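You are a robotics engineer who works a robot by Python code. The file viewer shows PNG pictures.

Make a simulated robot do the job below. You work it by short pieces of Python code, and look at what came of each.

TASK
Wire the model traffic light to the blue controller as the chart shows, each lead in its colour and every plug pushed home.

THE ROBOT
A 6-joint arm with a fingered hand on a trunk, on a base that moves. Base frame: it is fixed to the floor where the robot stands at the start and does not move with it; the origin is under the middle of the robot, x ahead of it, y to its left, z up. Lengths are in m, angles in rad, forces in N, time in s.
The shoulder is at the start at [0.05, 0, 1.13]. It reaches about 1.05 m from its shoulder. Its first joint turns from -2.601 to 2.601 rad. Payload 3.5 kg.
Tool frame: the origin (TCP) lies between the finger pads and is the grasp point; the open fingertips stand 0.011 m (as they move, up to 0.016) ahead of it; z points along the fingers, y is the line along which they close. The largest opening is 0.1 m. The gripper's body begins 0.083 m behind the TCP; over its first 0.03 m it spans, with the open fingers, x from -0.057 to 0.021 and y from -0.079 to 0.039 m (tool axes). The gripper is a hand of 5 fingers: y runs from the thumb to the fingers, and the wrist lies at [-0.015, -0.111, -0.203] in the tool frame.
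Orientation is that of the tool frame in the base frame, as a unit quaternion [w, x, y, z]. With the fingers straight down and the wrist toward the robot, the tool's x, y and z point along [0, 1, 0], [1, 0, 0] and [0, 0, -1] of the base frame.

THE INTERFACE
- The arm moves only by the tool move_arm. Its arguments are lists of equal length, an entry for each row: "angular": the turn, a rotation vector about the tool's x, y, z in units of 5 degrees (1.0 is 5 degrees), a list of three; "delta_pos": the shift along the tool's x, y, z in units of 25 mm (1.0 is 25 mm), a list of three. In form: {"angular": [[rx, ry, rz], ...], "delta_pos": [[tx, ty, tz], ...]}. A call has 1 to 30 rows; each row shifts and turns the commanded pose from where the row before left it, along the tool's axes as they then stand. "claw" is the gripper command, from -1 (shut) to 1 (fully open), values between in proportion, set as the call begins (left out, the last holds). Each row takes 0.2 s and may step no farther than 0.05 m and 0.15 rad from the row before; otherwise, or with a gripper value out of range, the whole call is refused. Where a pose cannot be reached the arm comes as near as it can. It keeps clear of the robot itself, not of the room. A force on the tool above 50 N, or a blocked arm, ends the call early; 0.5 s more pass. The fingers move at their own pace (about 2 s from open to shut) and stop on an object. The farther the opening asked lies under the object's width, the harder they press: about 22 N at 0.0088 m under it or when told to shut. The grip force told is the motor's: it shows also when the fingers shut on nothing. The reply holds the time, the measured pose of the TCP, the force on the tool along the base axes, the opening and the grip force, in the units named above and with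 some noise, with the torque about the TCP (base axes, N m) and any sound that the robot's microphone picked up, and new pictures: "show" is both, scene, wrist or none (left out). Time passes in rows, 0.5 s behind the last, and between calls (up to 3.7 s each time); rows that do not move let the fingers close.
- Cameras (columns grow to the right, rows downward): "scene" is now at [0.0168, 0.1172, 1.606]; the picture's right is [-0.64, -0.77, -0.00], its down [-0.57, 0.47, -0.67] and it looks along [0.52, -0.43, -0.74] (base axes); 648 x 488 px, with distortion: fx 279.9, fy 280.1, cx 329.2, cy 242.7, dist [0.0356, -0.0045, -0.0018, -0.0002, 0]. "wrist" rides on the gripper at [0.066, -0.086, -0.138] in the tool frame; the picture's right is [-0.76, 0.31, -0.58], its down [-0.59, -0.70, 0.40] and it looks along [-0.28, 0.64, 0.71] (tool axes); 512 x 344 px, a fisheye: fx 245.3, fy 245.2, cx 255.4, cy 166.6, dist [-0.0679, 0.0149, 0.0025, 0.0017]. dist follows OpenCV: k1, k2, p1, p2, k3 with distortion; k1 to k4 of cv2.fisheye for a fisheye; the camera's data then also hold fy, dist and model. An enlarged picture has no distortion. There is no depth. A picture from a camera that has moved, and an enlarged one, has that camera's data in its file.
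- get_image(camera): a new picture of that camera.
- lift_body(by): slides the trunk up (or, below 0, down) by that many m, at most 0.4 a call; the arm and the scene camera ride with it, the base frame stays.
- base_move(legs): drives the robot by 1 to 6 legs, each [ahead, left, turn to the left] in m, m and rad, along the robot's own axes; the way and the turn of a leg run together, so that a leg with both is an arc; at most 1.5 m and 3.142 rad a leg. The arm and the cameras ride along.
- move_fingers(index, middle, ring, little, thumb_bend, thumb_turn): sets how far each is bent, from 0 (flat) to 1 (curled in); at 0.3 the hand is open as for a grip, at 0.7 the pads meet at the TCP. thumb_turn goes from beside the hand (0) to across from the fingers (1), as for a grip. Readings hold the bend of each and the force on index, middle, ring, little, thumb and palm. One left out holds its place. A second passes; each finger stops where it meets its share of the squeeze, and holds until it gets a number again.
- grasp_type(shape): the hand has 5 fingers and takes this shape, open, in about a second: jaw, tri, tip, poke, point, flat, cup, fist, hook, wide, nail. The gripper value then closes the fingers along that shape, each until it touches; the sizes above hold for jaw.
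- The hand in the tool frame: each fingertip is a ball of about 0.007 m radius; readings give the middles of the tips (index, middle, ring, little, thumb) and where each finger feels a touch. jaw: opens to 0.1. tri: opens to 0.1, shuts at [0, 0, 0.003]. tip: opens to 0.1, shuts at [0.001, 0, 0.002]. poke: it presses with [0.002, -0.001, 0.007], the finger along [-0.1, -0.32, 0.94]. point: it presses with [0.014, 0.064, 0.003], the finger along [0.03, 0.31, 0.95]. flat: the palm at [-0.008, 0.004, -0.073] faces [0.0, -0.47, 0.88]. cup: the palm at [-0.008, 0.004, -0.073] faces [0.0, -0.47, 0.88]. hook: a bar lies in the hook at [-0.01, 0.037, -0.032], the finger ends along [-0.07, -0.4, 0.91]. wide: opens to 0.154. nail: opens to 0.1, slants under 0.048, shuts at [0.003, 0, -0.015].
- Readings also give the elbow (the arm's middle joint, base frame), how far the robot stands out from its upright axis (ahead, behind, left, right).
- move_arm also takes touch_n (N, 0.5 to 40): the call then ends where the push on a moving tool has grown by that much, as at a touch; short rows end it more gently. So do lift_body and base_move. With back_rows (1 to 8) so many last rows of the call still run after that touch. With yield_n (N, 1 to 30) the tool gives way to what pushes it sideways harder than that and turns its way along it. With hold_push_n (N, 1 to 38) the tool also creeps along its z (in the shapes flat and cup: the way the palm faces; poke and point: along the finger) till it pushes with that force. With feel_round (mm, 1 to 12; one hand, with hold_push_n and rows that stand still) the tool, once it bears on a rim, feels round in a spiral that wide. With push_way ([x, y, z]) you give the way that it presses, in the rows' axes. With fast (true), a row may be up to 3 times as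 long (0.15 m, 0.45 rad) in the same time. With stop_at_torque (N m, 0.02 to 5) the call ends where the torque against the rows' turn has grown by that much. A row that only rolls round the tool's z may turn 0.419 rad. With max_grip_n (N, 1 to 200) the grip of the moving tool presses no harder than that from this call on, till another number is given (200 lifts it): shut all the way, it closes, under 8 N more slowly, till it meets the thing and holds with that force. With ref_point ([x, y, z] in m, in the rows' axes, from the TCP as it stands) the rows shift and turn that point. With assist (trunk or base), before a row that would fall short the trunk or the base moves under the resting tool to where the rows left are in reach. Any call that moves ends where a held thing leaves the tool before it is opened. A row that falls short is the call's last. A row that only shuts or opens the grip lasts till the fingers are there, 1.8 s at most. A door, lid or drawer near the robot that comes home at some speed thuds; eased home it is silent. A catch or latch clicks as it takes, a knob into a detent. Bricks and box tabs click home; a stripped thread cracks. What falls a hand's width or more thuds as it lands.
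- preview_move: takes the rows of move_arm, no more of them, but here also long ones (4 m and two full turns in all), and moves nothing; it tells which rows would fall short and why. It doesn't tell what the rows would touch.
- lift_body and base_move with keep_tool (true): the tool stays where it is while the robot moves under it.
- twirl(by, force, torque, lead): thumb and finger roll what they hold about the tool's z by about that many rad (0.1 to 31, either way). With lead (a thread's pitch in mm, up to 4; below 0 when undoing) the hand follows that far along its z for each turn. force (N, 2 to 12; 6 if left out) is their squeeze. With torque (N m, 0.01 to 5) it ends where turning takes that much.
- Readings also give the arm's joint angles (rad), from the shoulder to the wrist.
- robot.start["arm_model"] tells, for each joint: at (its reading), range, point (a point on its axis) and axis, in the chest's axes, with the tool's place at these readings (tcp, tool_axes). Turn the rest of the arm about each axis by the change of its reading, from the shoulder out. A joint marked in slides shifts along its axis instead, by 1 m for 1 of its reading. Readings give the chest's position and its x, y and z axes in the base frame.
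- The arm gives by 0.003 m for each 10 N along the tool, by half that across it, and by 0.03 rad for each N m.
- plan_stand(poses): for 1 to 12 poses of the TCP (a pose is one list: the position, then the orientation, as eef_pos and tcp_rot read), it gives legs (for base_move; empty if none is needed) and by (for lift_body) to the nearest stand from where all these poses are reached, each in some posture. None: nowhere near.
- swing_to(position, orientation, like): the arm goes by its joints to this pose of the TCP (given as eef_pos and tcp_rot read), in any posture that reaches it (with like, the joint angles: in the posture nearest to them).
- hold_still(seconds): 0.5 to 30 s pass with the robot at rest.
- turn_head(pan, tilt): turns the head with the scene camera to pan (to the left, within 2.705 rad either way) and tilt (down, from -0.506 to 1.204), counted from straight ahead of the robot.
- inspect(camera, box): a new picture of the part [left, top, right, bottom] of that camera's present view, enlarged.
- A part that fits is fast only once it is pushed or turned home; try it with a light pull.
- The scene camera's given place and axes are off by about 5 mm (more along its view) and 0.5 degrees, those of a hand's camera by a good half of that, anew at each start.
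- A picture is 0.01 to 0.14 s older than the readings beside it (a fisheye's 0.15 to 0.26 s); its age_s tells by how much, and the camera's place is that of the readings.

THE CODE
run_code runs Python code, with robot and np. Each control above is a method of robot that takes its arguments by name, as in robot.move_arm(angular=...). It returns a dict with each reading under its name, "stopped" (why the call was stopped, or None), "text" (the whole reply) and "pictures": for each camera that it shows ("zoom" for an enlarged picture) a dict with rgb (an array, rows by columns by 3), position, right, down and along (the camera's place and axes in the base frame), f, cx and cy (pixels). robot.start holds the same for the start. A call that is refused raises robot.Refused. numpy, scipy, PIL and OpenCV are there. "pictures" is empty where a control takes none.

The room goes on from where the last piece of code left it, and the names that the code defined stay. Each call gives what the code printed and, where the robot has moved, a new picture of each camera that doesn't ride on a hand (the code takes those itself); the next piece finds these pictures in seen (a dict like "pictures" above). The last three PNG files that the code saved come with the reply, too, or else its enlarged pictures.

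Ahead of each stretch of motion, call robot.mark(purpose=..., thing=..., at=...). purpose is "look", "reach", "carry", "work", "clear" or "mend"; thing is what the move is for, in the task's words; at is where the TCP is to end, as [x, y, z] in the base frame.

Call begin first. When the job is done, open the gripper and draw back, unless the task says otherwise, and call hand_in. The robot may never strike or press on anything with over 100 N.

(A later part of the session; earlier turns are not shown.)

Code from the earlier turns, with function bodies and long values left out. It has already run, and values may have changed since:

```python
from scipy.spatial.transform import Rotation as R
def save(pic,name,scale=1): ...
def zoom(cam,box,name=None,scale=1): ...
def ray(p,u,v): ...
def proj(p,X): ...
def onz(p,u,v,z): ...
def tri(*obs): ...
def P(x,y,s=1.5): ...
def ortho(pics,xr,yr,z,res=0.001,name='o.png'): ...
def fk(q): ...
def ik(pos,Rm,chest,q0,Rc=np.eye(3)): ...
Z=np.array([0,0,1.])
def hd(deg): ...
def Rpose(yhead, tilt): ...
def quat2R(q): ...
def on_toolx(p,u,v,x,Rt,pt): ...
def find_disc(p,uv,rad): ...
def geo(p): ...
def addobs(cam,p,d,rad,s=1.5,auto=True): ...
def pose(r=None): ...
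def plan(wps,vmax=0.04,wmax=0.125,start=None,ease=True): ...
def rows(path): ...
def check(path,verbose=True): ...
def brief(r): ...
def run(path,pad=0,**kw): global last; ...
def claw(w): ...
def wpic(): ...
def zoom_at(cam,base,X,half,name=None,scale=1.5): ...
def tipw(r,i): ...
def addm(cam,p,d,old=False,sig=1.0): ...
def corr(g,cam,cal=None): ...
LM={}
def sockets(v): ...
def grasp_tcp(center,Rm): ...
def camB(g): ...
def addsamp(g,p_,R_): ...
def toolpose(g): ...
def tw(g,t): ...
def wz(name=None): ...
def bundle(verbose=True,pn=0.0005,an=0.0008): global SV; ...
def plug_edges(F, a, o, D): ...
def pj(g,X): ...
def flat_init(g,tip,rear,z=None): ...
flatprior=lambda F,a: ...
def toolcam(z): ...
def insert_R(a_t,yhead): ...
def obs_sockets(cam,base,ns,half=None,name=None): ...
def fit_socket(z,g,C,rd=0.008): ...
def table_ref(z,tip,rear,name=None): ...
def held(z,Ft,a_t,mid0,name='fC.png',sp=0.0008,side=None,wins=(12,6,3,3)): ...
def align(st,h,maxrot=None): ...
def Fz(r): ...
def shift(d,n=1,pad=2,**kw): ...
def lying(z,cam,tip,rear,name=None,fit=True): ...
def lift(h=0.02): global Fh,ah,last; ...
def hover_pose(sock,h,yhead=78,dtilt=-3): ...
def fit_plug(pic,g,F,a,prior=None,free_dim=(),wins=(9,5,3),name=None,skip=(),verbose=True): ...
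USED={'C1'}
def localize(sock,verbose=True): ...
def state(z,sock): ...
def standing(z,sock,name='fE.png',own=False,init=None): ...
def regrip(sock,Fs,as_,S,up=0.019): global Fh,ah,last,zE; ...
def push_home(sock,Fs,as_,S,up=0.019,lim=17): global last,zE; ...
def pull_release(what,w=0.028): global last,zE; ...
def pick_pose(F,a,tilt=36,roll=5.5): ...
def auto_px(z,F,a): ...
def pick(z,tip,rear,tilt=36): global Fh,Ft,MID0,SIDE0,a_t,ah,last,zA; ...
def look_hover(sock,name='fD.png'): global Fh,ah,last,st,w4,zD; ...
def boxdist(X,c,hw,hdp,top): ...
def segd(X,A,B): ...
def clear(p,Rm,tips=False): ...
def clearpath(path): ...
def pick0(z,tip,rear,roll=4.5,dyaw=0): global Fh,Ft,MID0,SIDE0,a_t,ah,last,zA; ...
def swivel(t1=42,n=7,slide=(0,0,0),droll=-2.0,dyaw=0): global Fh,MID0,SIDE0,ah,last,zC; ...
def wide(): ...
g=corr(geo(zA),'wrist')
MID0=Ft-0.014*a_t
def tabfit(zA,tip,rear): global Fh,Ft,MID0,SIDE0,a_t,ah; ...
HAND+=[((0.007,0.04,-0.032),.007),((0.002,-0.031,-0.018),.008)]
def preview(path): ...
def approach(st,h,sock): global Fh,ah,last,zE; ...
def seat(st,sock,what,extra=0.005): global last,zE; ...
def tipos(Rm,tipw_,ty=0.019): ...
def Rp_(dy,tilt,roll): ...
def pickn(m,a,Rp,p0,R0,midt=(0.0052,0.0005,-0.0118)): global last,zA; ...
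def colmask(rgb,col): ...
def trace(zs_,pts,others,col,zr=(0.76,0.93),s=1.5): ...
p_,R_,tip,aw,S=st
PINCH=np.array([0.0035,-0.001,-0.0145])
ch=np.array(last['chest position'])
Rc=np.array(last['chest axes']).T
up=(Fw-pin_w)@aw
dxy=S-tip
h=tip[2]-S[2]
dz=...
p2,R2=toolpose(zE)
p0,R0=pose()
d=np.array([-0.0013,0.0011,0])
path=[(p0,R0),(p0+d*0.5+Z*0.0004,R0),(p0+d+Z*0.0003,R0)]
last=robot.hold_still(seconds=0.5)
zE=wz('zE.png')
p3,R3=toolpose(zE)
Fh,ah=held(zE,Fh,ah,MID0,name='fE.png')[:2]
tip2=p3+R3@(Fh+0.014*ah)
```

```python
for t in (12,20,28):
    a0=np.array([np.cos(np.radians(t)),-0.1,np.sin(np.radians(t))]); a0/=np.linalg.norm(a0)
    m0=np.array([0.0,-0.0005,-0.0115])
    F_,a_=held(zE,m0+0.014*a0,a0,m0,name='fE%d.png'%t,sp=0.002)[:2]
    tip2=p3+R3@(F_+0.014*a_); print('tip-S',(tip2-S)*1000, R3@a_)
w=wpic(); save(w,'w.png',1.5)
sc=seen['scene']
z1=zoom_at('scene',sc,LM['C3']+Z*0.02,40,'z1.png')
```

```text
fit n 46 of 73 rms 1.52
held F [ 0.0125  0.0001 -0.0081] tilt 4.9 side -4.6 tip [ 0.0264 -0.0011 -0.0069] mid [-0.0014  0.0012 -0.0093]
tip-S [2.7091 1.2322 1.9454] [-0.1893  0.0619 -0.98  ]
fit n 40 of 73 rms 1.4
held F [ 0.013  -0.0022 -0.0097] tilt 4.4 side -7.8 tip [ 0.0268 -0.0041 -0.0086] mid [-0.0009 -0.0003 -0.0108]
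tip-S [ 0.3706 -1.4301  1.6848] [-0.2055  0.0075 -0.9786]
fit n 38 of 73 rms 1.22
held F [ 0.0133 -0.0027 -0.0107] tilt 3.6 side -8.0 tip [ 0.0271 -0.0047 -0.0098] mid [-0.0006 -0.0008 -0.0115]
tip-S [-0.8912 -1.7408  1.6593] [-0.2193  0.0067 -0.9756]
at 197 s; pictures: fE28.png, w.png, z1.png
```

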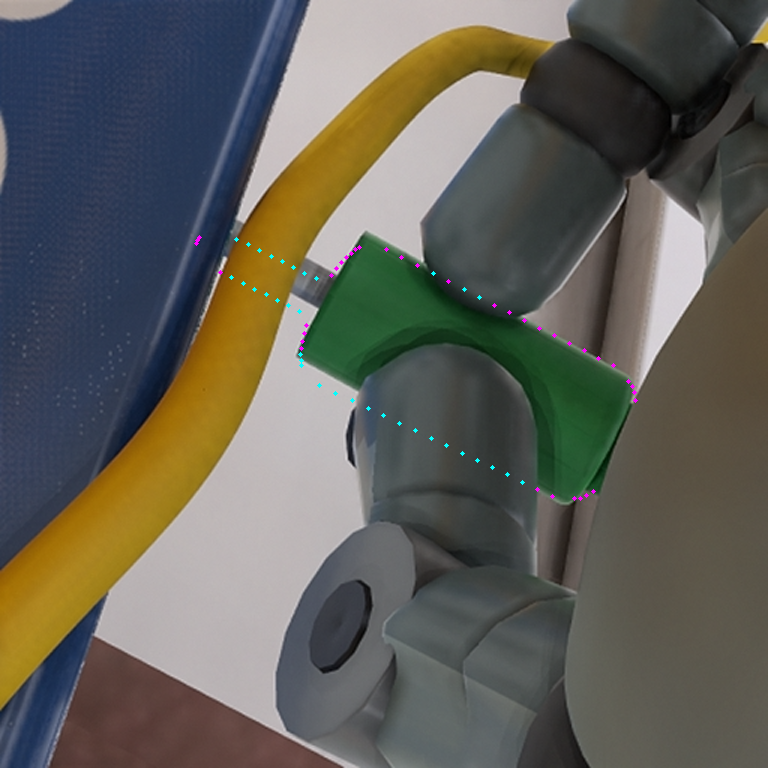

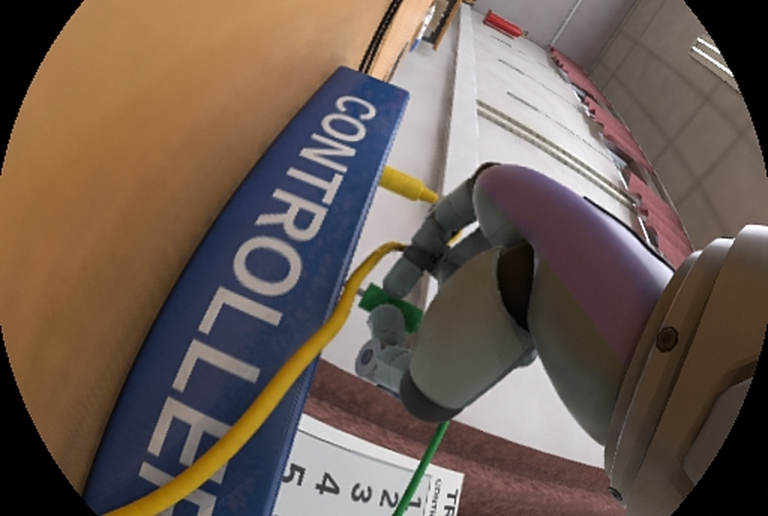

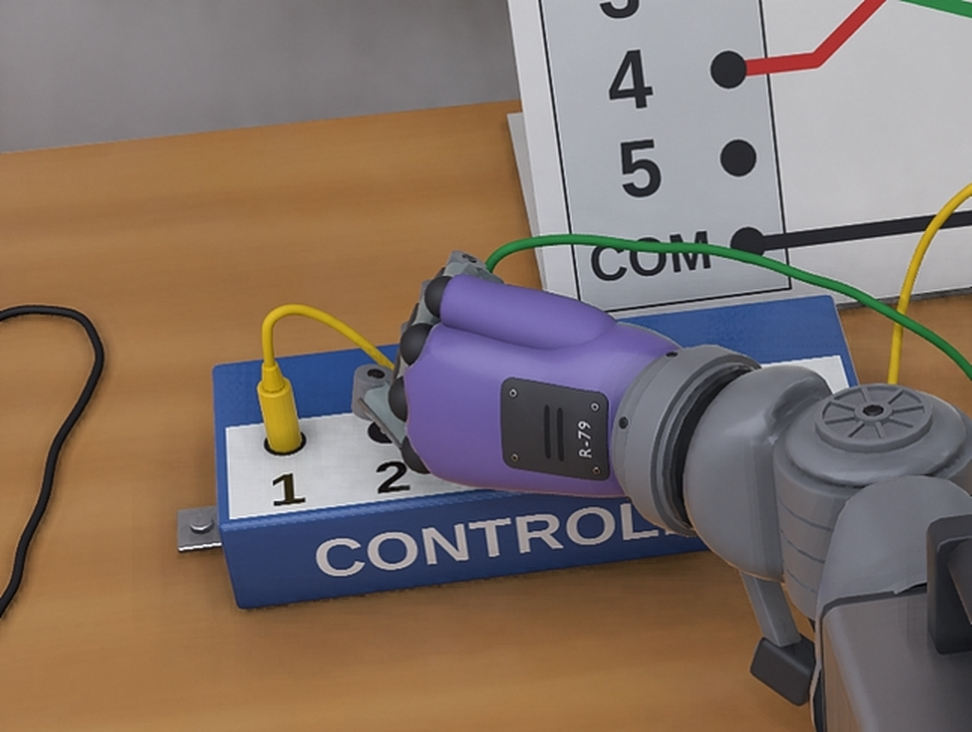

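```python
def held2(z,t0,m0,name='fE.png',side=-0.1,sp=0.0015,wins=(8,5,3,3)):
    g=toolcam(z)
    a0=np.array([np.cos(np.radians(t0)),side,np.sin(np.radians(t0))]); a0/=np.linalg.norm(a0)
    v=m0-g['position']; v/=np.linalg.norm(v)
    pr=lambda F,a: np.array([((F-0.014*a)-m0)@v/sp,(a[1]-side)/0.15])
    F_,a_,_=fit_plug(z,g,m0+0.014*a0,a0,pr,name=name,skip=('t',),wins=wins)
    print('F',F_,'tilt',np.degrees(np.arctan2(a_[2],a_[0])).round(1),'side',np.degrees(np.arcsin(a_[1])).round(1),'mid',F_-0.014*a_)
    return F_,a_
for t in (15,25):
    F_,a_=held2(zE,t,np.array([0.0,-0.0005,-0.0115]),name='fE%d.png'%t)
    tip2=p3+R3@(F_+0.014*a_); print('tip-S',(tip2-S)*1000, R3@a_)
```

```text
fit n 43 of 73 rms 0.98
F [ 0.0124  0.0019 -0.0054] tilt 16.8 side 3.3 mid [-0.001   0.0011 -0.0094]
tip-S [8.8226 3.9667 1.3605] [ 0.0396  0.1599 -0.9863]
fit n 34 of 73 rms 1.19
F [ 0.0131 -0.0035 -0.0097] tilt 7.5 side -8.7 mid [-0.0006 -0.0013 -0.0115]
tip-S [ 0.7436 -2.9643  1.2785] [-0.1573 -0.0172 -0.9874]
at 197 s; pictures: fE15.png, fE25.png
```

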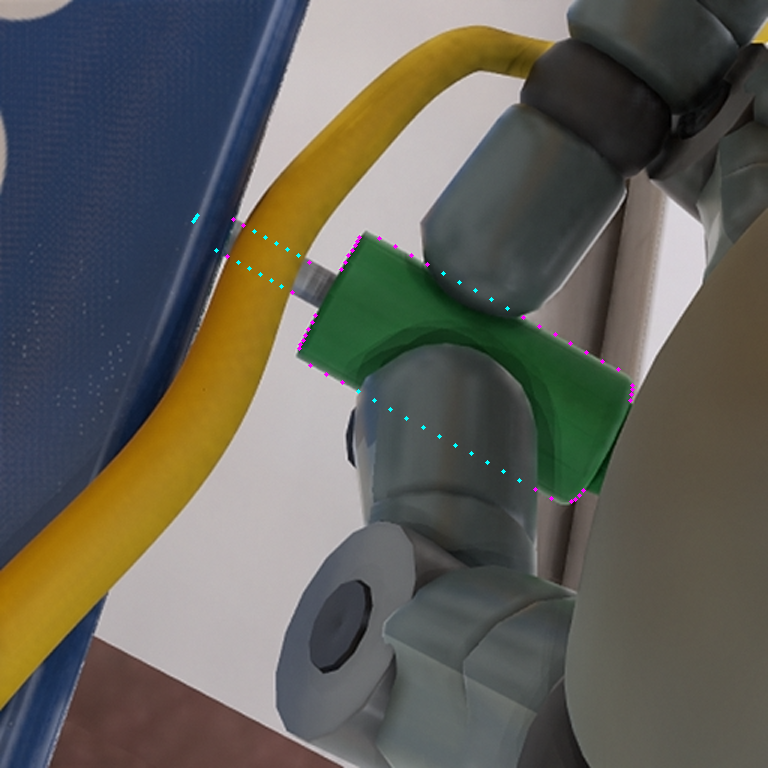

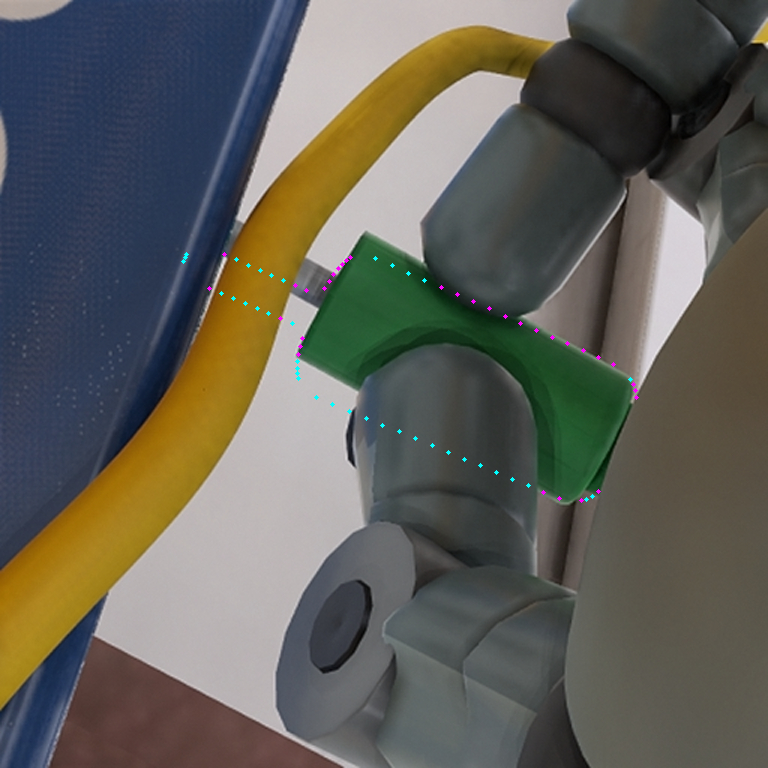

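```python
Fh,ah=held2(zE,15,np.array([0.0,-0.0005,-0.0115]),name='fE.png')
MID0=Fh-0.014*ah
aw=R3@ah
# new orientation: pin nearly down, with 4 deg extra pitch
ax=np.cross(aw,-Z); Rn=R.from_rotvec(ax/np.linalg.norm(ax)*np.arcsin(np.linalg.norm(ax))*0.85).as_matrix()@R3
Rn=Rn@R.from_rotvec([0,np.radians(5),0]).as_matrix()
print('axis',Rn@ah,'y',Rn[:,1],'z',Rn[:,2])
TIP=Fh+0.014*ah
pn=S+Z*0.012-Rn@TIP
ph=S-Z*0.014-Rn@TIP
print('home',ik(ph,Rn,ch,np.array(last['joint angles']),Rc),clear(ph,Rn))
path=plan([(p3+Z*0.005,R3),(pn,Rn)],vmax=0.008,wmax=0.05,start=(p3,R3))
check(path); clearpath(path)
robot.mark(purpose='mend',thing='green lead plug back over controller socket 3',at=pn.tolist())
r=run(path,pad=1,max_grip_n=11)
last=robot.hold_still(seconds=0.5); brief(last)
zE=wz('zE.png')
Fh,ah=held(zE,Fh,ah,MID0,name='fE.png',side=ah[1])[:2]
w=wpic(); save(w,'w.png',1.5)
```

```text
fit n 43 of 73 rms 0.98
F [ 0.0124  0.0019 -0.0054] tilt 16.8 side 3.3 mid [-0.001   0.0011 -0.0094]
axis [-0.0795  0.0404 -0.996 ] y [ 0.1864  0.9819 -0.0328] z [ 0.9104 -0.1852 -0.37  ]
home [ 0.1912  1.4282  0.      0.0997  1.2382 -0.6808 -2.7614] {'Cbox': (0.0034, 0)}
rows 6 min [ 0.19  1.4   0.    0.1   1.19 -0.7  -2.96] max [ 0.2   1.47  0.    0.1   1.53 -0.69 -2.7 ] maxstep [0.   0.02 0.   0.   0.09 0.   0.07]
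clear {'Cbox': (0.0149, 14, 0), 'table': (0.015, 20, 0)}
t 198.7 stop None pos [ 0.6546 -0.0356  0.8391] F [-0.1, -0.1, -0.8] T [0.0, -0.01, 0.01] w 0.0063 gf 5.1 ff [4.1, 0.1, 0.0, 0.0, 5.2, 0.1] tips [0.0045, 0.011, -0.0163] [0.0019, -0.009, -0.0145] q [0.188, 1.473, 0.0, 0.096, 1.185, -0.689, -2.695]
  extra {'touch': [[0.003, 0.008, -0.011], None, None, None, [-0.0002, -0.004, -0.0097]], "joints allow a turn about the tool's z of": [0.698, -1.92]}
t 199.2 stop None pos [ 0.6546 -0.0357  0.839 ] F [0.0, 0.2, 0.2] T [0.0, -0.01, 0.03] w 0.0063 gf 5.3 ff [4.2, 0.0, 0.1, 0.0, 5.1, 0.1] tips [0.0045, 0.011, -0.0163] [0.0019, -0.009, -0.0145] q [0.188, 1.473, 0.0, 0.096, 1.185, -0.689, -2.695]
  extra {'mean force': [0.28, -0.4, -0.04], 'touch': [[0.0031, 0.0078, -0.0109], None, None, None, [0.0003, -0.0035, -0.0102]]}
fit n 58 of 73 rms 0.69
held F [ 0.0126  0.002  -0.0054] tilt 16.6 side 3.0 tip [ 0.026   0.0027 -0.0014] mid [-0.0008  0.0012 -0.0094]
at 199 s; pictures: scene, zE.png, fE.png, w.png
```

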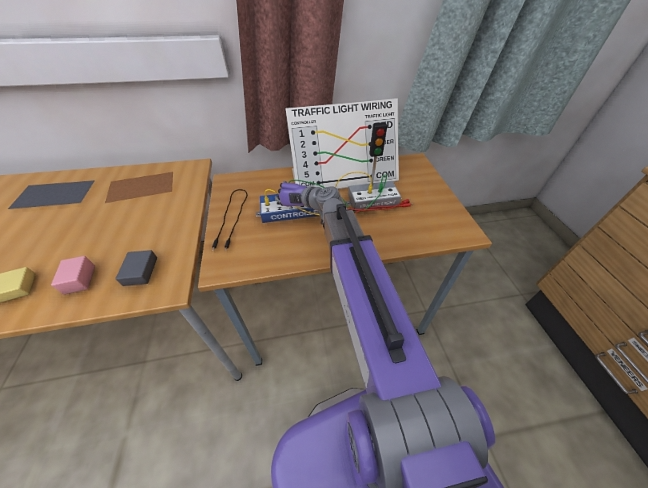

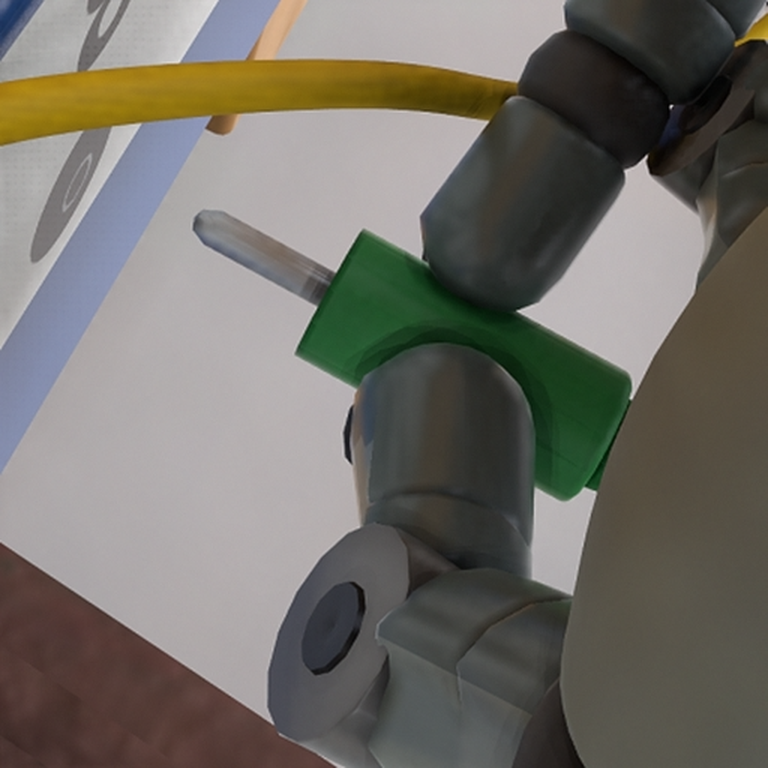

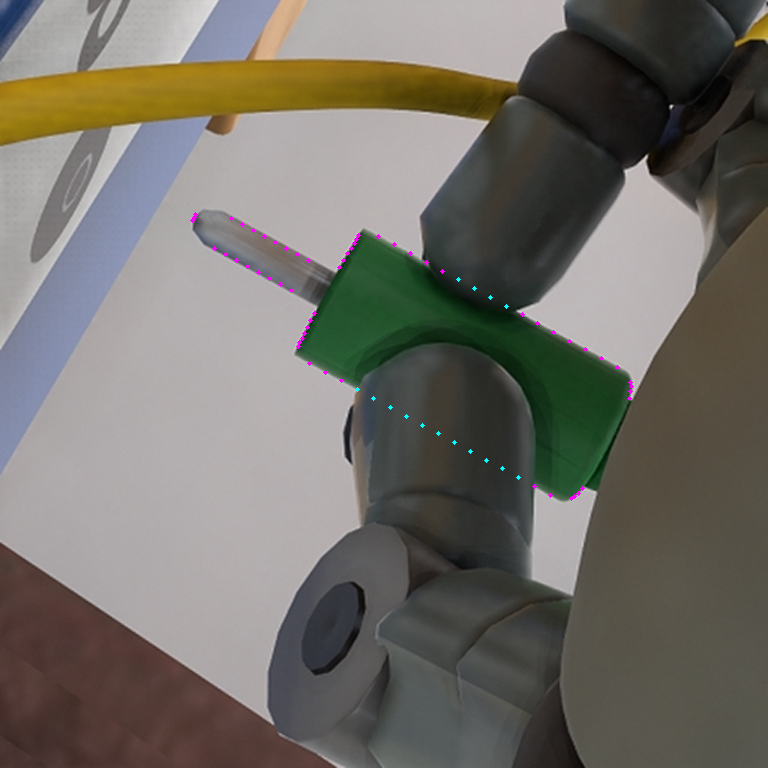

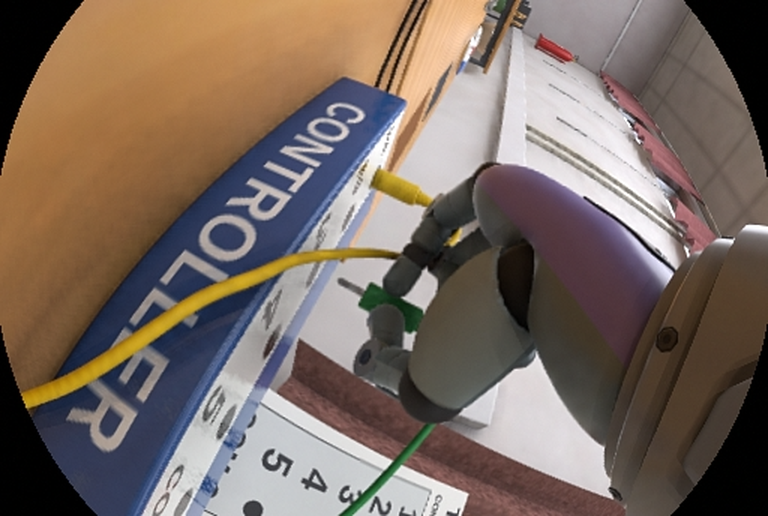

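```python
st=state(zE,'C3')
p_,R_,tip,aw,S=st
print(S-LM['C3'], pose()[0]-p_)
g=corr(geo(zE),'wrist')
print('cam',g['position'])
# pixel check
print('socket px',pj(g,S)*1.5,'tip px',pj(g,tip)*1.5,'tip dropped',pj(g,np.r_[tip[:2],S[2]])*1.5)
print(fit_socket(zE,g,S))
# depth without prior
gt=toolcam(zE)
F_,a_,_=fit_plug(zE,gt,Fh,ah,lambda F,a:np.zeros(1),name='fE.png',wins=(3,3))
print(F_,a_, (R_@(F_+0.014*a_-Fh-0.014*ah))*1000)
```

```text
Traceback (most recent call last):
  File "code103", line 2, in <module>
    st=state(zE,'C3')
  File "code50", line 23, in state
    p_,R_=toolpose(z);tip=p_+R_@(Fh+0.014*ah);aw=R_@ah;S=localize(sock)
                                                         ~~~~~~~~^^^^^^
  File "code50", line 6, in localize
    uv=proj(gb,LM[n])[0]
               ~~^^^
KeyError: 'save'
at 199 s; pictures: none, as the robot has not moved
```

```python
names=['C1','C2','C3','C4','C5','CC','TR','TA','TG','TC']
st=state(zE,'C3')
p_,R_,tip,aw,S=st
print(S-LM['C3'], pose()[0]-p_)
g=corr(geo(zE),'wrist')
print('cam',g['position'])
print('socket px',pj(g,S)*1.5,'tip px',pj(g,tip)*1.5,'tip dropped',pj(g,np.r_[tip[:2],S[2]])*1.5)
print(fit_socket(zE,g,S))
gt=toolcam(zE)
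F_,a_,_=fit_plug(zE,gt,Fh,ah,lambda F,a:np.zeros(1),name='fE.png',wins=(3,3))
print(F_,a_, (R_@(F_+0.014*a_-Fh-0.014*ah))*1000)
```

```text
localize ['C2', 'C3', 'C4', 'C5'] shift mm [-1.16  0.47  0.34] res [-0.4 -0.3  0.1  0.4 -0.3 -0.3  0.4 -0.1]
tip-socket mm [-0.74  1.48 11.13] axis lean deg [-4.7  2. ] tcp [ 0.6534 -0.0356  0.8404]
[-0.0012  0.0005  0.0003] [ 0.0012 -0.0001 -0.0014]
cam [ 0.4877 -0.0942  0.8345]
socket px [[ 72.9936 180.4773]] tip px [[192.3839 215.9175]] tip dropped [[ 80.8746 163.789 ]]
(np.float64(48.82751391076889), np.float64(120.16647119063076), np.float64(8.102603319635467), np.int64(43), np.float64(0.008421333562189819))
fit n 57 of 73 rms 0.7
[ 0.0125  0.002  -0.0054] [0.9585 0.0491 0.281 ] [-0.0898 -0.0343  0.0259]
at 199 s; pictures: fE.png
```

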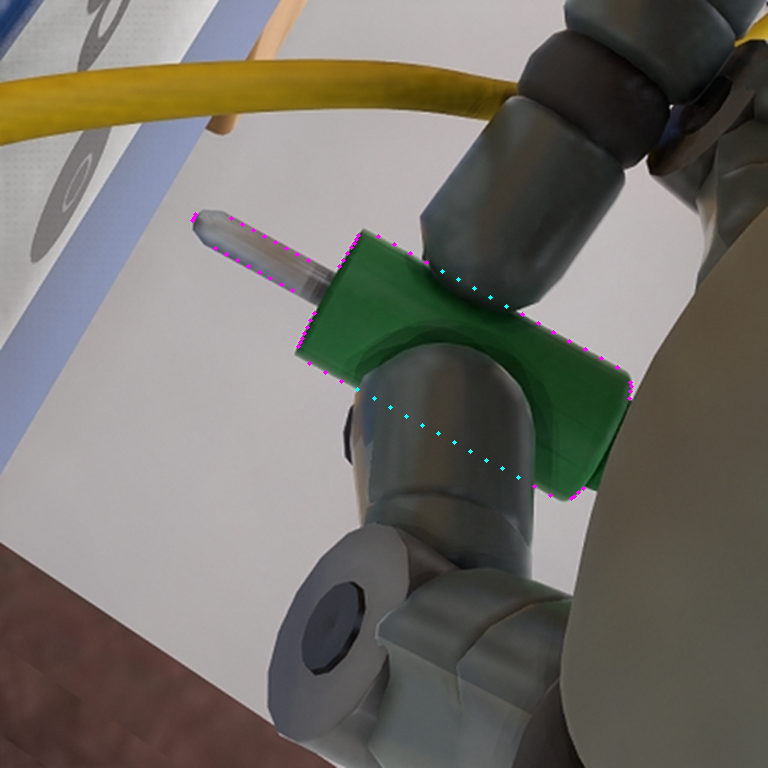

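```python
robot.mark(purpose='work',thing='green lead plug into controller socket 3',at=(S-Z*0.014-R_@(Fh+0.014*ah)).tolist())
d=S+Z*0.0028-tip
path=[(p_,R_)]+[(p_+np.r_[d[:2]*k1,d[2]*k2],R_) for k1,k2 in ((0.5,0.35),(0.9,0.75),(1,1))]
r=run(path,pad=1)
last=robot.hold_still(seconds=0.5); brief(last)
zE=wz('zE.png')
Fh,ah=held(zE,Fh,ah,MID0,name='fE.png',side=ah[1],wins=(4,3,3))[:2]
st=state(zE,'C3')
```

```text
t 200.1 stop None pos [ 0.6563 -0.0366  0.8317] F [-0.5, -0.2, 0.5] T [0.0, -0.01, 0.0] w 0.0063 gf 5.2 ff [4.2, 0.0, 0.0, 0.1, 5.1, 0.0] tips [0.0045, 0.011, -0.0163] [0.0019, -0.009, -0.0145] q [0.19, 1.459, 0.0, 0.098, 1.204, -0.686, -2.717]
  extra {'touch': [[0.0027, 0.0081, -0.0115], None, None, None, [-0.0004, -0.0043, -0.0084]], "joints allow a turn about the tool's z of": [0.698, -1.92]}
t 200.6 stop None pos [ 0.6563 -0.0366  0.8317] F [-1.0, 0.8, -0.4] T [-0.01, -0.01, 0.0] w 0.0063 gf 5.0 ff [4.2, 0.0, 0.0, 0.0, 5.2, 0.0] tips [0.0045, 0.011, -0.0163] [0.0019, -0.009, -0.0145] q [0.19, 1.459, 0.0, 0.098, 1.203, -0.686, -2.717]
  extra {'mean force': [-0.19, 0.17, -0.07], 'touch': [[0.0026, 0.0083, -0.0104], None, None, None, [0.0002, -0.0042, -0.0087]]}
fit n 59 of 73 rms 0.7
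held F [ 0.0125  0.002  -0.0054] tilt 16.4 side 2.8 tip [ 0.026   0.0027 -0.0014] mid [-0.0009  0.0013 -0.0093]
localize ['C2', 'C3', 'C4', 'C5'] shift mm [ 0.81  0.16 -0.08] res [ 0.2 -0.1  0.1  0.1  0.1 -0.1 -0.6  0. ]
tip-socket mm [-0.    0.16  2.56] axis lean deg [-4.9  1.7] tcp [ 0.6561 -0.0371  0.8314]
at 201 s; pictures: scene, zE.png, fE.png
```

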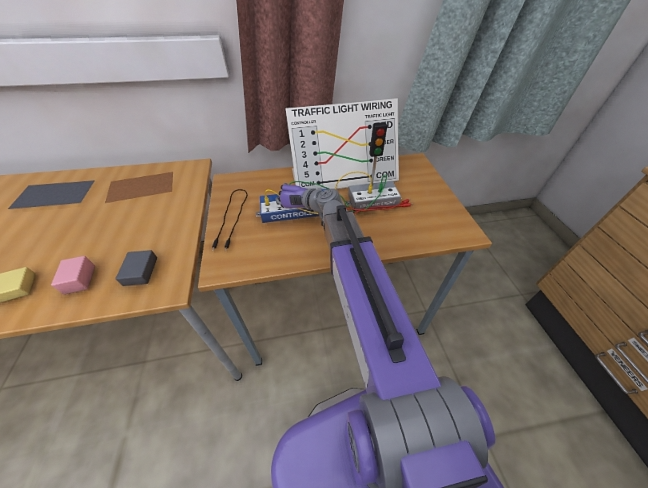

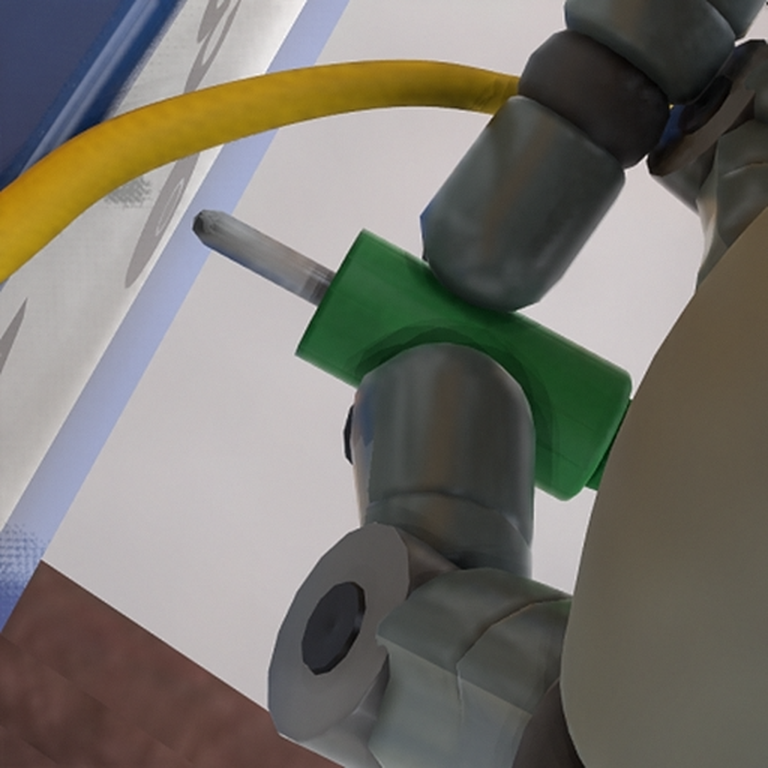

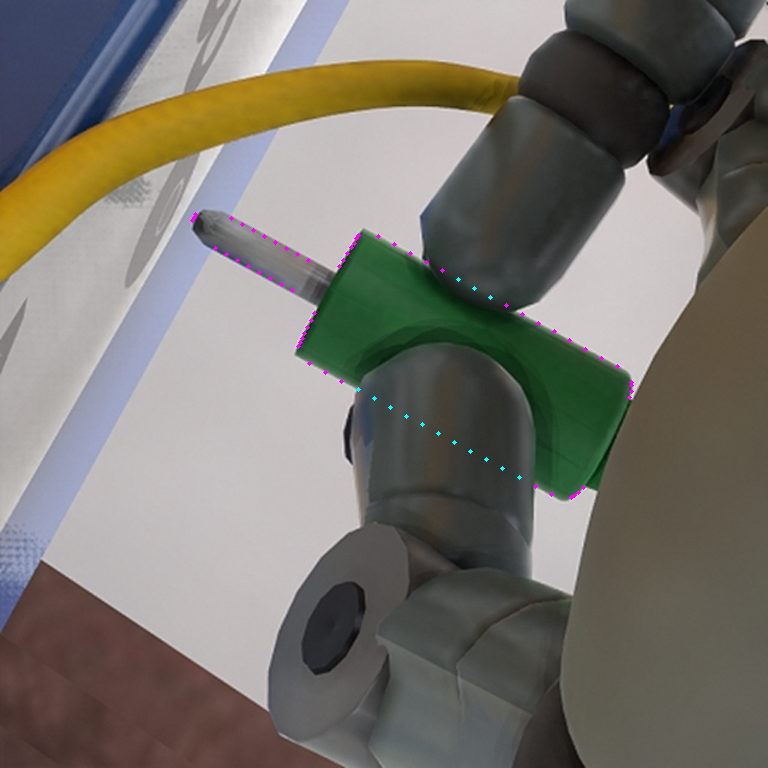

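```python
p_,R_,tip,aw,S=st
path=[(p_,R_)]+[(p_+np.array([0,-0.0001,-0.0012*i]),R_) for i in range(1,7)]
r=run(path,touch_n=3.0)
last=robot.hold_still(seconds=0.5); brief(last)
zE=wz('zE.png')
p2,R2=toolpose(zE); print('moved',(p2-p_)*1000)
F_,a_=held2(zE,16.4,Fh-0.014*ah,side=ah[1],wins=(6,4,3))
print('tip-S',(p2+R2@(F_+0.014*a_)-S)*1000,R2@a_)
```

```text
t 202.1 stop None pos [ 0.6547 -0.0374  0.8254] F [-0.1, 0.3, 2.2] T [-0.01, 0.01, -0.01] w 0.0066 gf 4.8 ff [4.5, 0.0, 0.0, 0.0, 4.9, 0.1] tips [0.0045, 0.011, -0.0163] [0.0019, -0.009, -0.0145] q [0.192, 1.447, 0.0, 0.098, 1.216, -0.682, -2.735]
  extra {'touch': [[0.0022, 0.0075, -0.0113], None, None, None, [-0.0011, -0.0038, -0.009]], "joints allow a turn about the tool's z of": [0.698, -1.92]}
t 202.6 stop None pos [ 0.6547 -0.0376  0.8251] F [0.1, 0.1, 1.9] T [0.0, 0.02, -0.03] w 0.0068 gf 4.7 ff [6.1, 0.1, 0.0, 0.1, 6.9, 0.0] tips [0.0045, 0.011, -0.0163] [0.0019, -0.009, -0.0145] q [0.192, 1.447, 0.0, 0.098, 1.215, -0.682, -2.733]
  extra {'mean force': [-0.48, -0.21, 1.71], 'touch': [[0.0009, 0.0077, -0.0112], None, None, None, [-0.0015, -0.0033, -0.0079]]}
moved [-1.9203 -1.4072 -5.2839]
fit n 55 of 73 rms 0.69
F [ 0.012   0.0024 -0.005 ] tilt 17.9 side 4.3 mid [-0.0013  0.0014 -0.0093]
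tip-S [-0.7913 -0.6458 -2.3783] [-0.0529  0.0509 -0.9973]
at 203 s; pictures: scene, zE.png, fE.png
```

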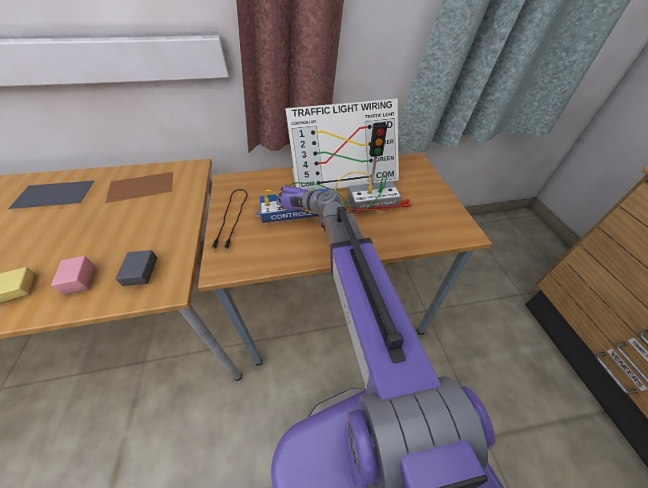

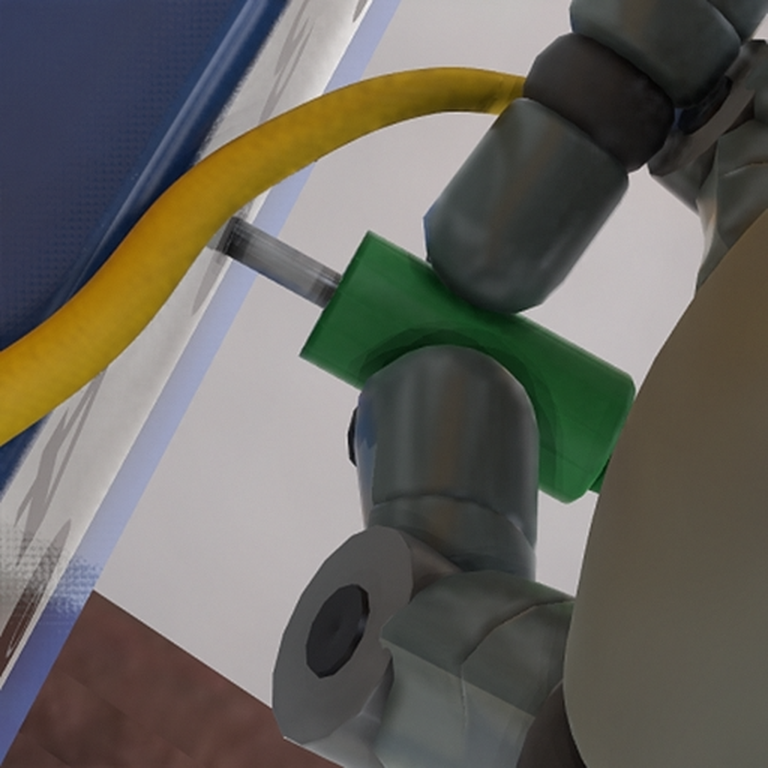

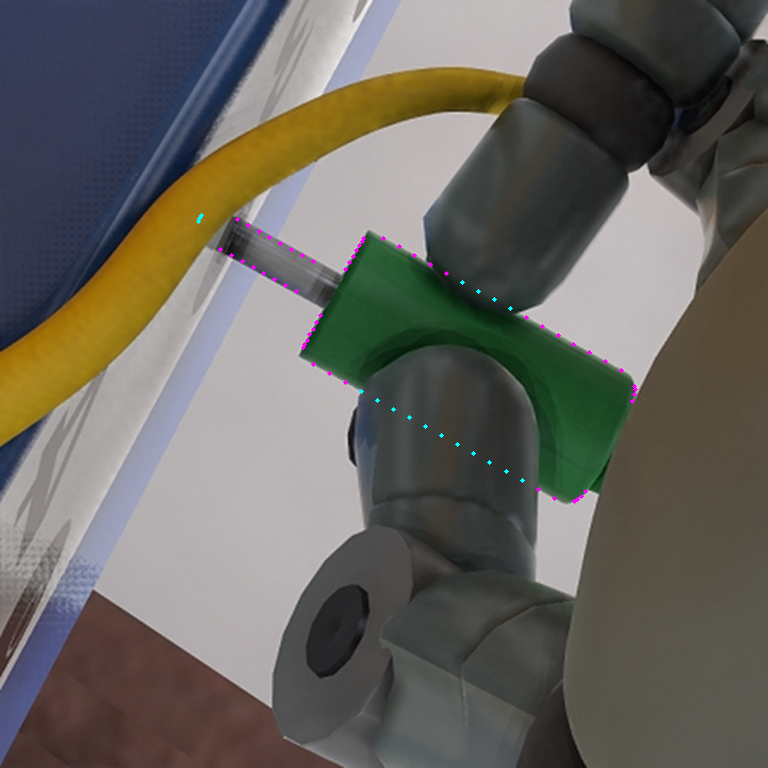

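```python
Fh,ah=F_,a_
dxy=np.array([-0.0010,0.0010,0])
path=[(p2,R2),(p2,R2),(p2+dxy*0.3,R2)]
for i in range(1,12):
    path.append((p2+dxy*min(1,0.3+0.2*i)-Z*0.0014*i,R2))
r=run(path,touch_n=15,max_grip_n=24)
last=robot.hold_still(seconds=0.5); brief(last)
zE=wz('zE.png')
p3,R3=toolpose(zE); print('moved',(p3-p2)*1000)
w=wpic(); save(w,'w.png',1.5)
```

```text
t 205.4 stop None pos [ 0.6538 -0.0373  0.8131] F [0.7, 2.8, 10.7] T [0.13, 0.09, -0.08] w 0.0053 gf 22.2 ff [19.1, 0.0, 0.1, 0.0, 18.6, 0.0] tips [0.0045, 0.0098, -0.016] [-0.0001, -0.008, -0.014] q [0.192, 1.424, 0.0, 0.099, 1.244, -0.675, -2.766]
  extra {'touch': [[0.0014, 0.0082, -0.0108], None, None, None, [-0.0021, -0.0033, -0.0088]], "joints allow a turn about the tool's z of": [0.698, -1.92], 'heard': 'snap'}
t 205.9 stop None pos [ 0.6537 -0.0372  0.813 ] F [0.3, 1.9, 11.0] T [0.1, 0.12, 0.02] w 0.0052 gf 22.1 ff [19.2, 0.0, 0.0, 0.0, 19.0, 0.0] tips [0.0045, 0.0098, -0.016] [-0.0001, -0.008, -0.014] q [0.19, 1.424, 0.0, 0.099, 1.244, -0.675, -2.766]
  extra {'mean force': [0.87, 2.36, 10.83], 'touch': [[0.0001, 0.0078, -0.0118], None, None, None, [-0.0018, -0.0035, -0.0087]]}
moved [ -0.5952   0.8386 -14.4767]
at 206 s; pictures: scene, zE.png, w.png
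```

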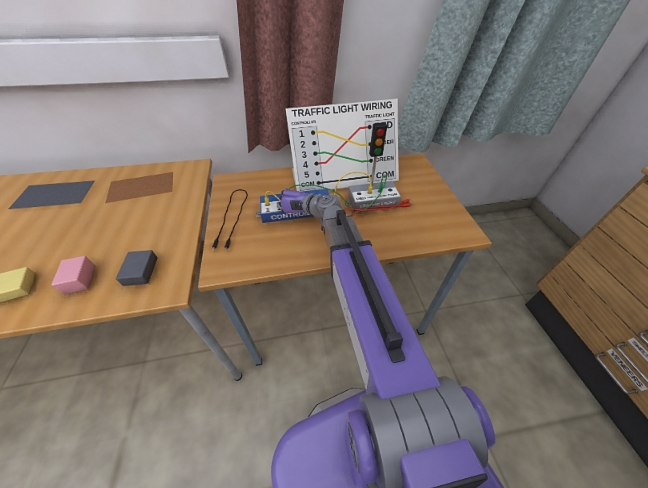

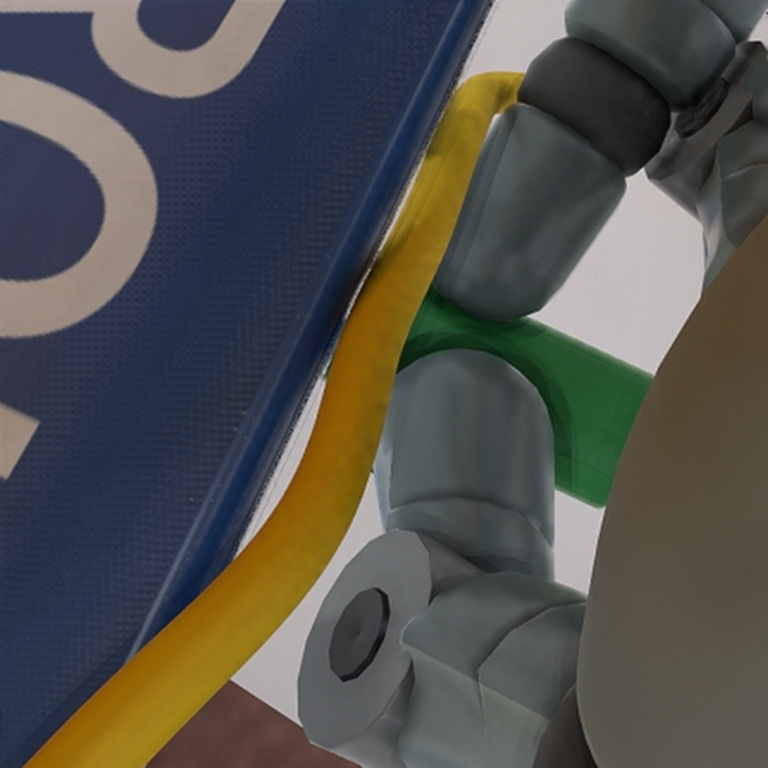

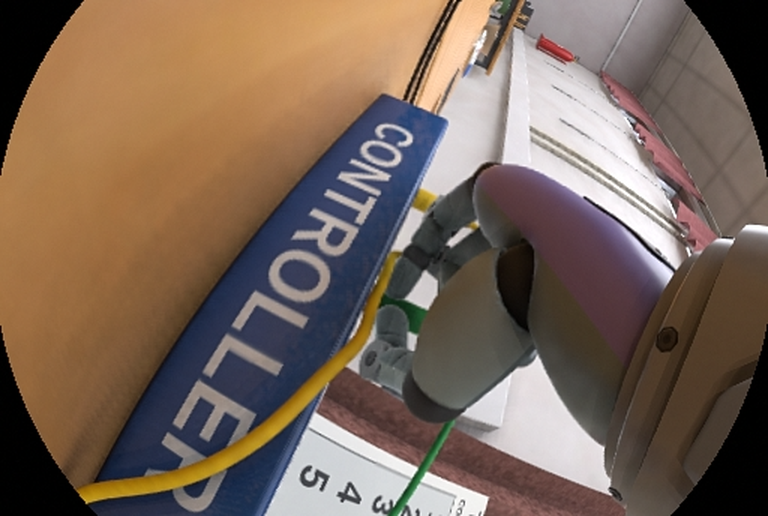

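```python
r=shift((0,0.0004,-0.004),n=4,pad=0,touch_n=6)
last=robot.hold_still(seconds=0.5); brief(last)
zE=wz('zE.png')
p4,R4=toolpose(zE); print('moved',(p4-p3)*1000)
```

```text
t 207.5 stop stopped in row 4: the force on the tool changed by as much as was asked; the commanded pose now lies on the row's line, as far along as the tool got pos [ 0.6527 -0.037   0.8116] F [-0.9, 1.5, 5.7] T [0.08, 0.09, -0.02] w 0.0048 gf 22.4 ff [20.3, 0.1, 0.0, 0.1, 20.3, 0.0] tips [0.005, 0.0098, -0.0155] [-0.001, -0.0092, -0.0142] q [0.19, 1.422, 0.0, 0.098, 1.244, -0.674, -2.766]
  extra {'touch': [[-0.0002, 0.008, -0.0094], None, None, None, [-0.0035, -0.0043, -0.0094]], "joints allow a turn about the tool's z of": [0.698, -1.92], 'stopped in row 4': "the force on the tool changed by as much as was asked; the commanded pose now lies on the row's line, as far along as the tool got"}
t 208.1 stop None pos [ 0.6527 -0.037   0.8117] F [-1.2, 2.0, 6.5] T [0.1, 0.05, 0.01] w 0.0048 gf 21.3 ff [20.0, 0.1, 0.0, 0.0, 20.5, 0.0] tips [0.005, 0.0098, -0.0155] [-0.001, -0.0092, -0.0142] q [0.19, 1.422, 0.0, 0.098, 1.244, -0.674, -2.768]
  extra {'mean force': [-1.19, 1.39, 6.15], 'touch': [[0.0003, 0.0079, -0.0096], None, None, None, [-0.0031, -0.004, -0.0091]]}
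moved [-1.5385  1.0991 -0.0822]
at 208 s; pictures: scene, zE.png
```

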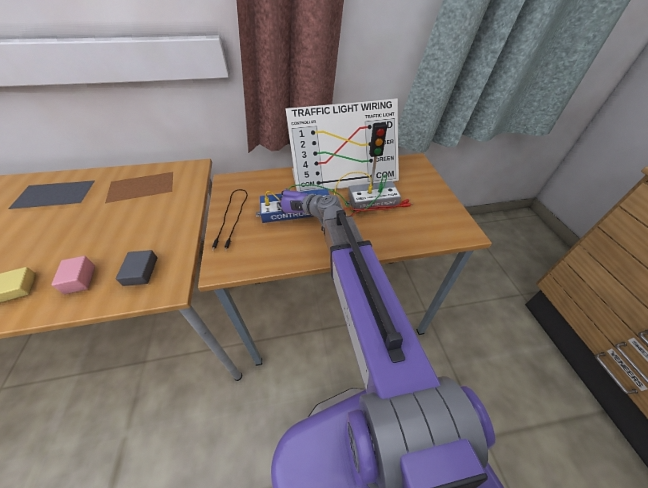

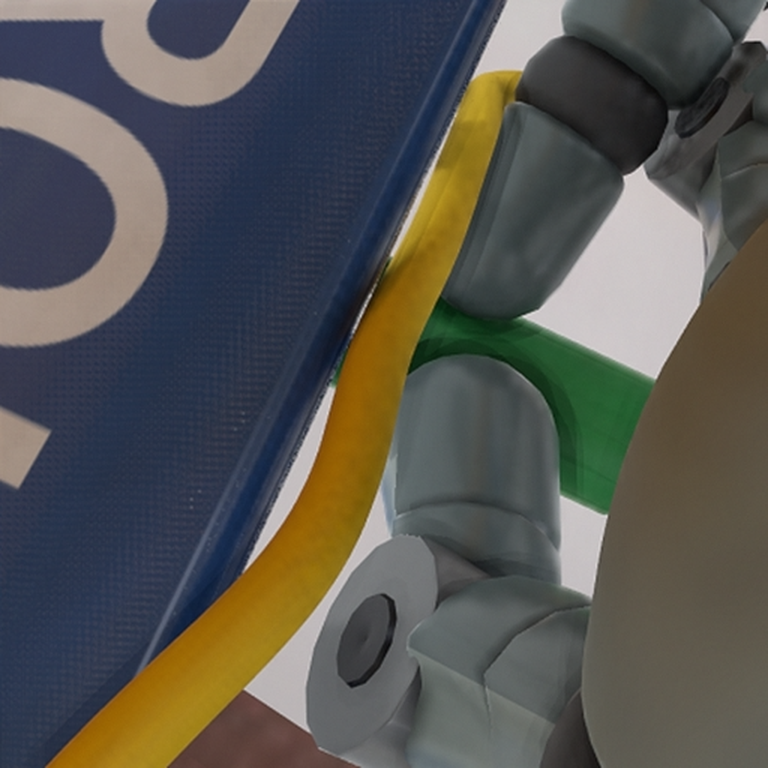

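```python
z1=zoom('wrist',[228,178,268,218],'z1.png',1.5)
g=corr(geo(zE),'wrist'); print(g['position'])
```

```text
[ 0.4864 -0.0952  0.8054]
at 208 s; pictures: z1.png
```

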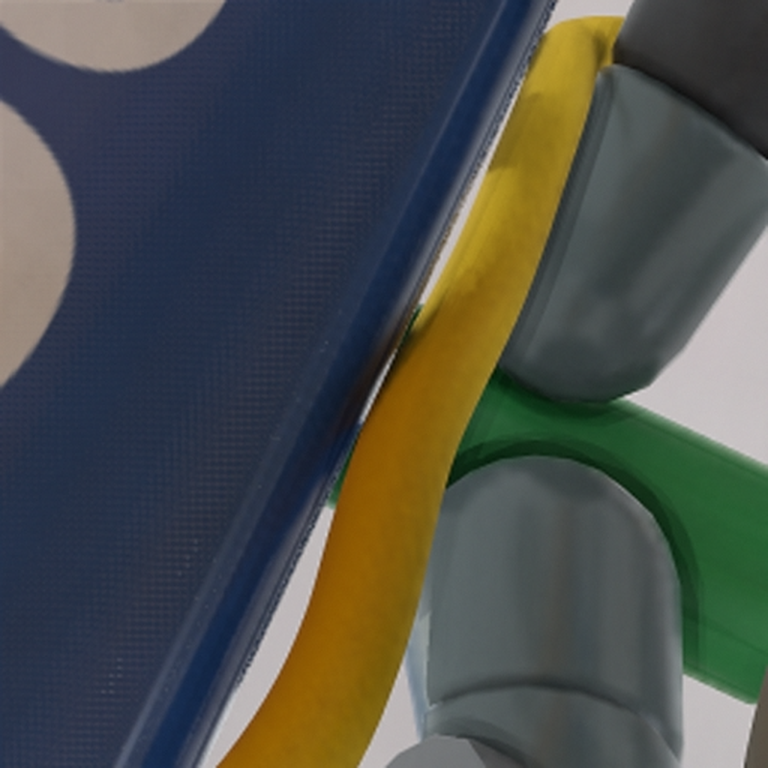

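```python
pull_release('green lead plug in controller socket 3',w=0.022)
USED.add('C3')
```

```text
t 209.3 stop None pos [ 0.6542 -0.0367  0.8127] F [-3.3, 1.8, -4.3] T [0.0, -0.03, -0.03] w 0.0049 gf 21.9 ff [20.4, 0.0, 0.1, 0.1, 19.6, 0.1] tips [0.005, 0.0098, -0.0155] [0.0006, -0.0098, -0.0138] q [0.19, 1.428, 0.0, 0.098, 1.237, -0.675, -2.763]
  extra {'mean force': [-2.67, 2.18, -4.01], 'touch': [[0.0024, 0.0081, -0.01], None, None, None, [-0.0007, -0.0039, -0.0081]], "joints allow a turn about the tool's z of": [0.698, -1.92]}
t 210.9 stop None pos [ 0.6541 -0.0367  0.8131] F [0.0, 0.1, 0.3] T [0.02, 0.0, 0.03] w 0.0225 gf 0.1 ff [0.1, 0.0, 0.1, 0.1, 0.2, 0.1] tips [0.0027, 0.0191, -0.0138] [0.003, -0.0189, -0.015] q [0.19, 1.428, 0.0, 0.098, 1.237, -0.674, -2.763]
  extra {'mean force': [0.21, 0.24, -0.13], "joints allow a turn about the tool's z of": [0.698, -1.92]}
at 211 s; pictures: scene, zD.png, zE.png
```

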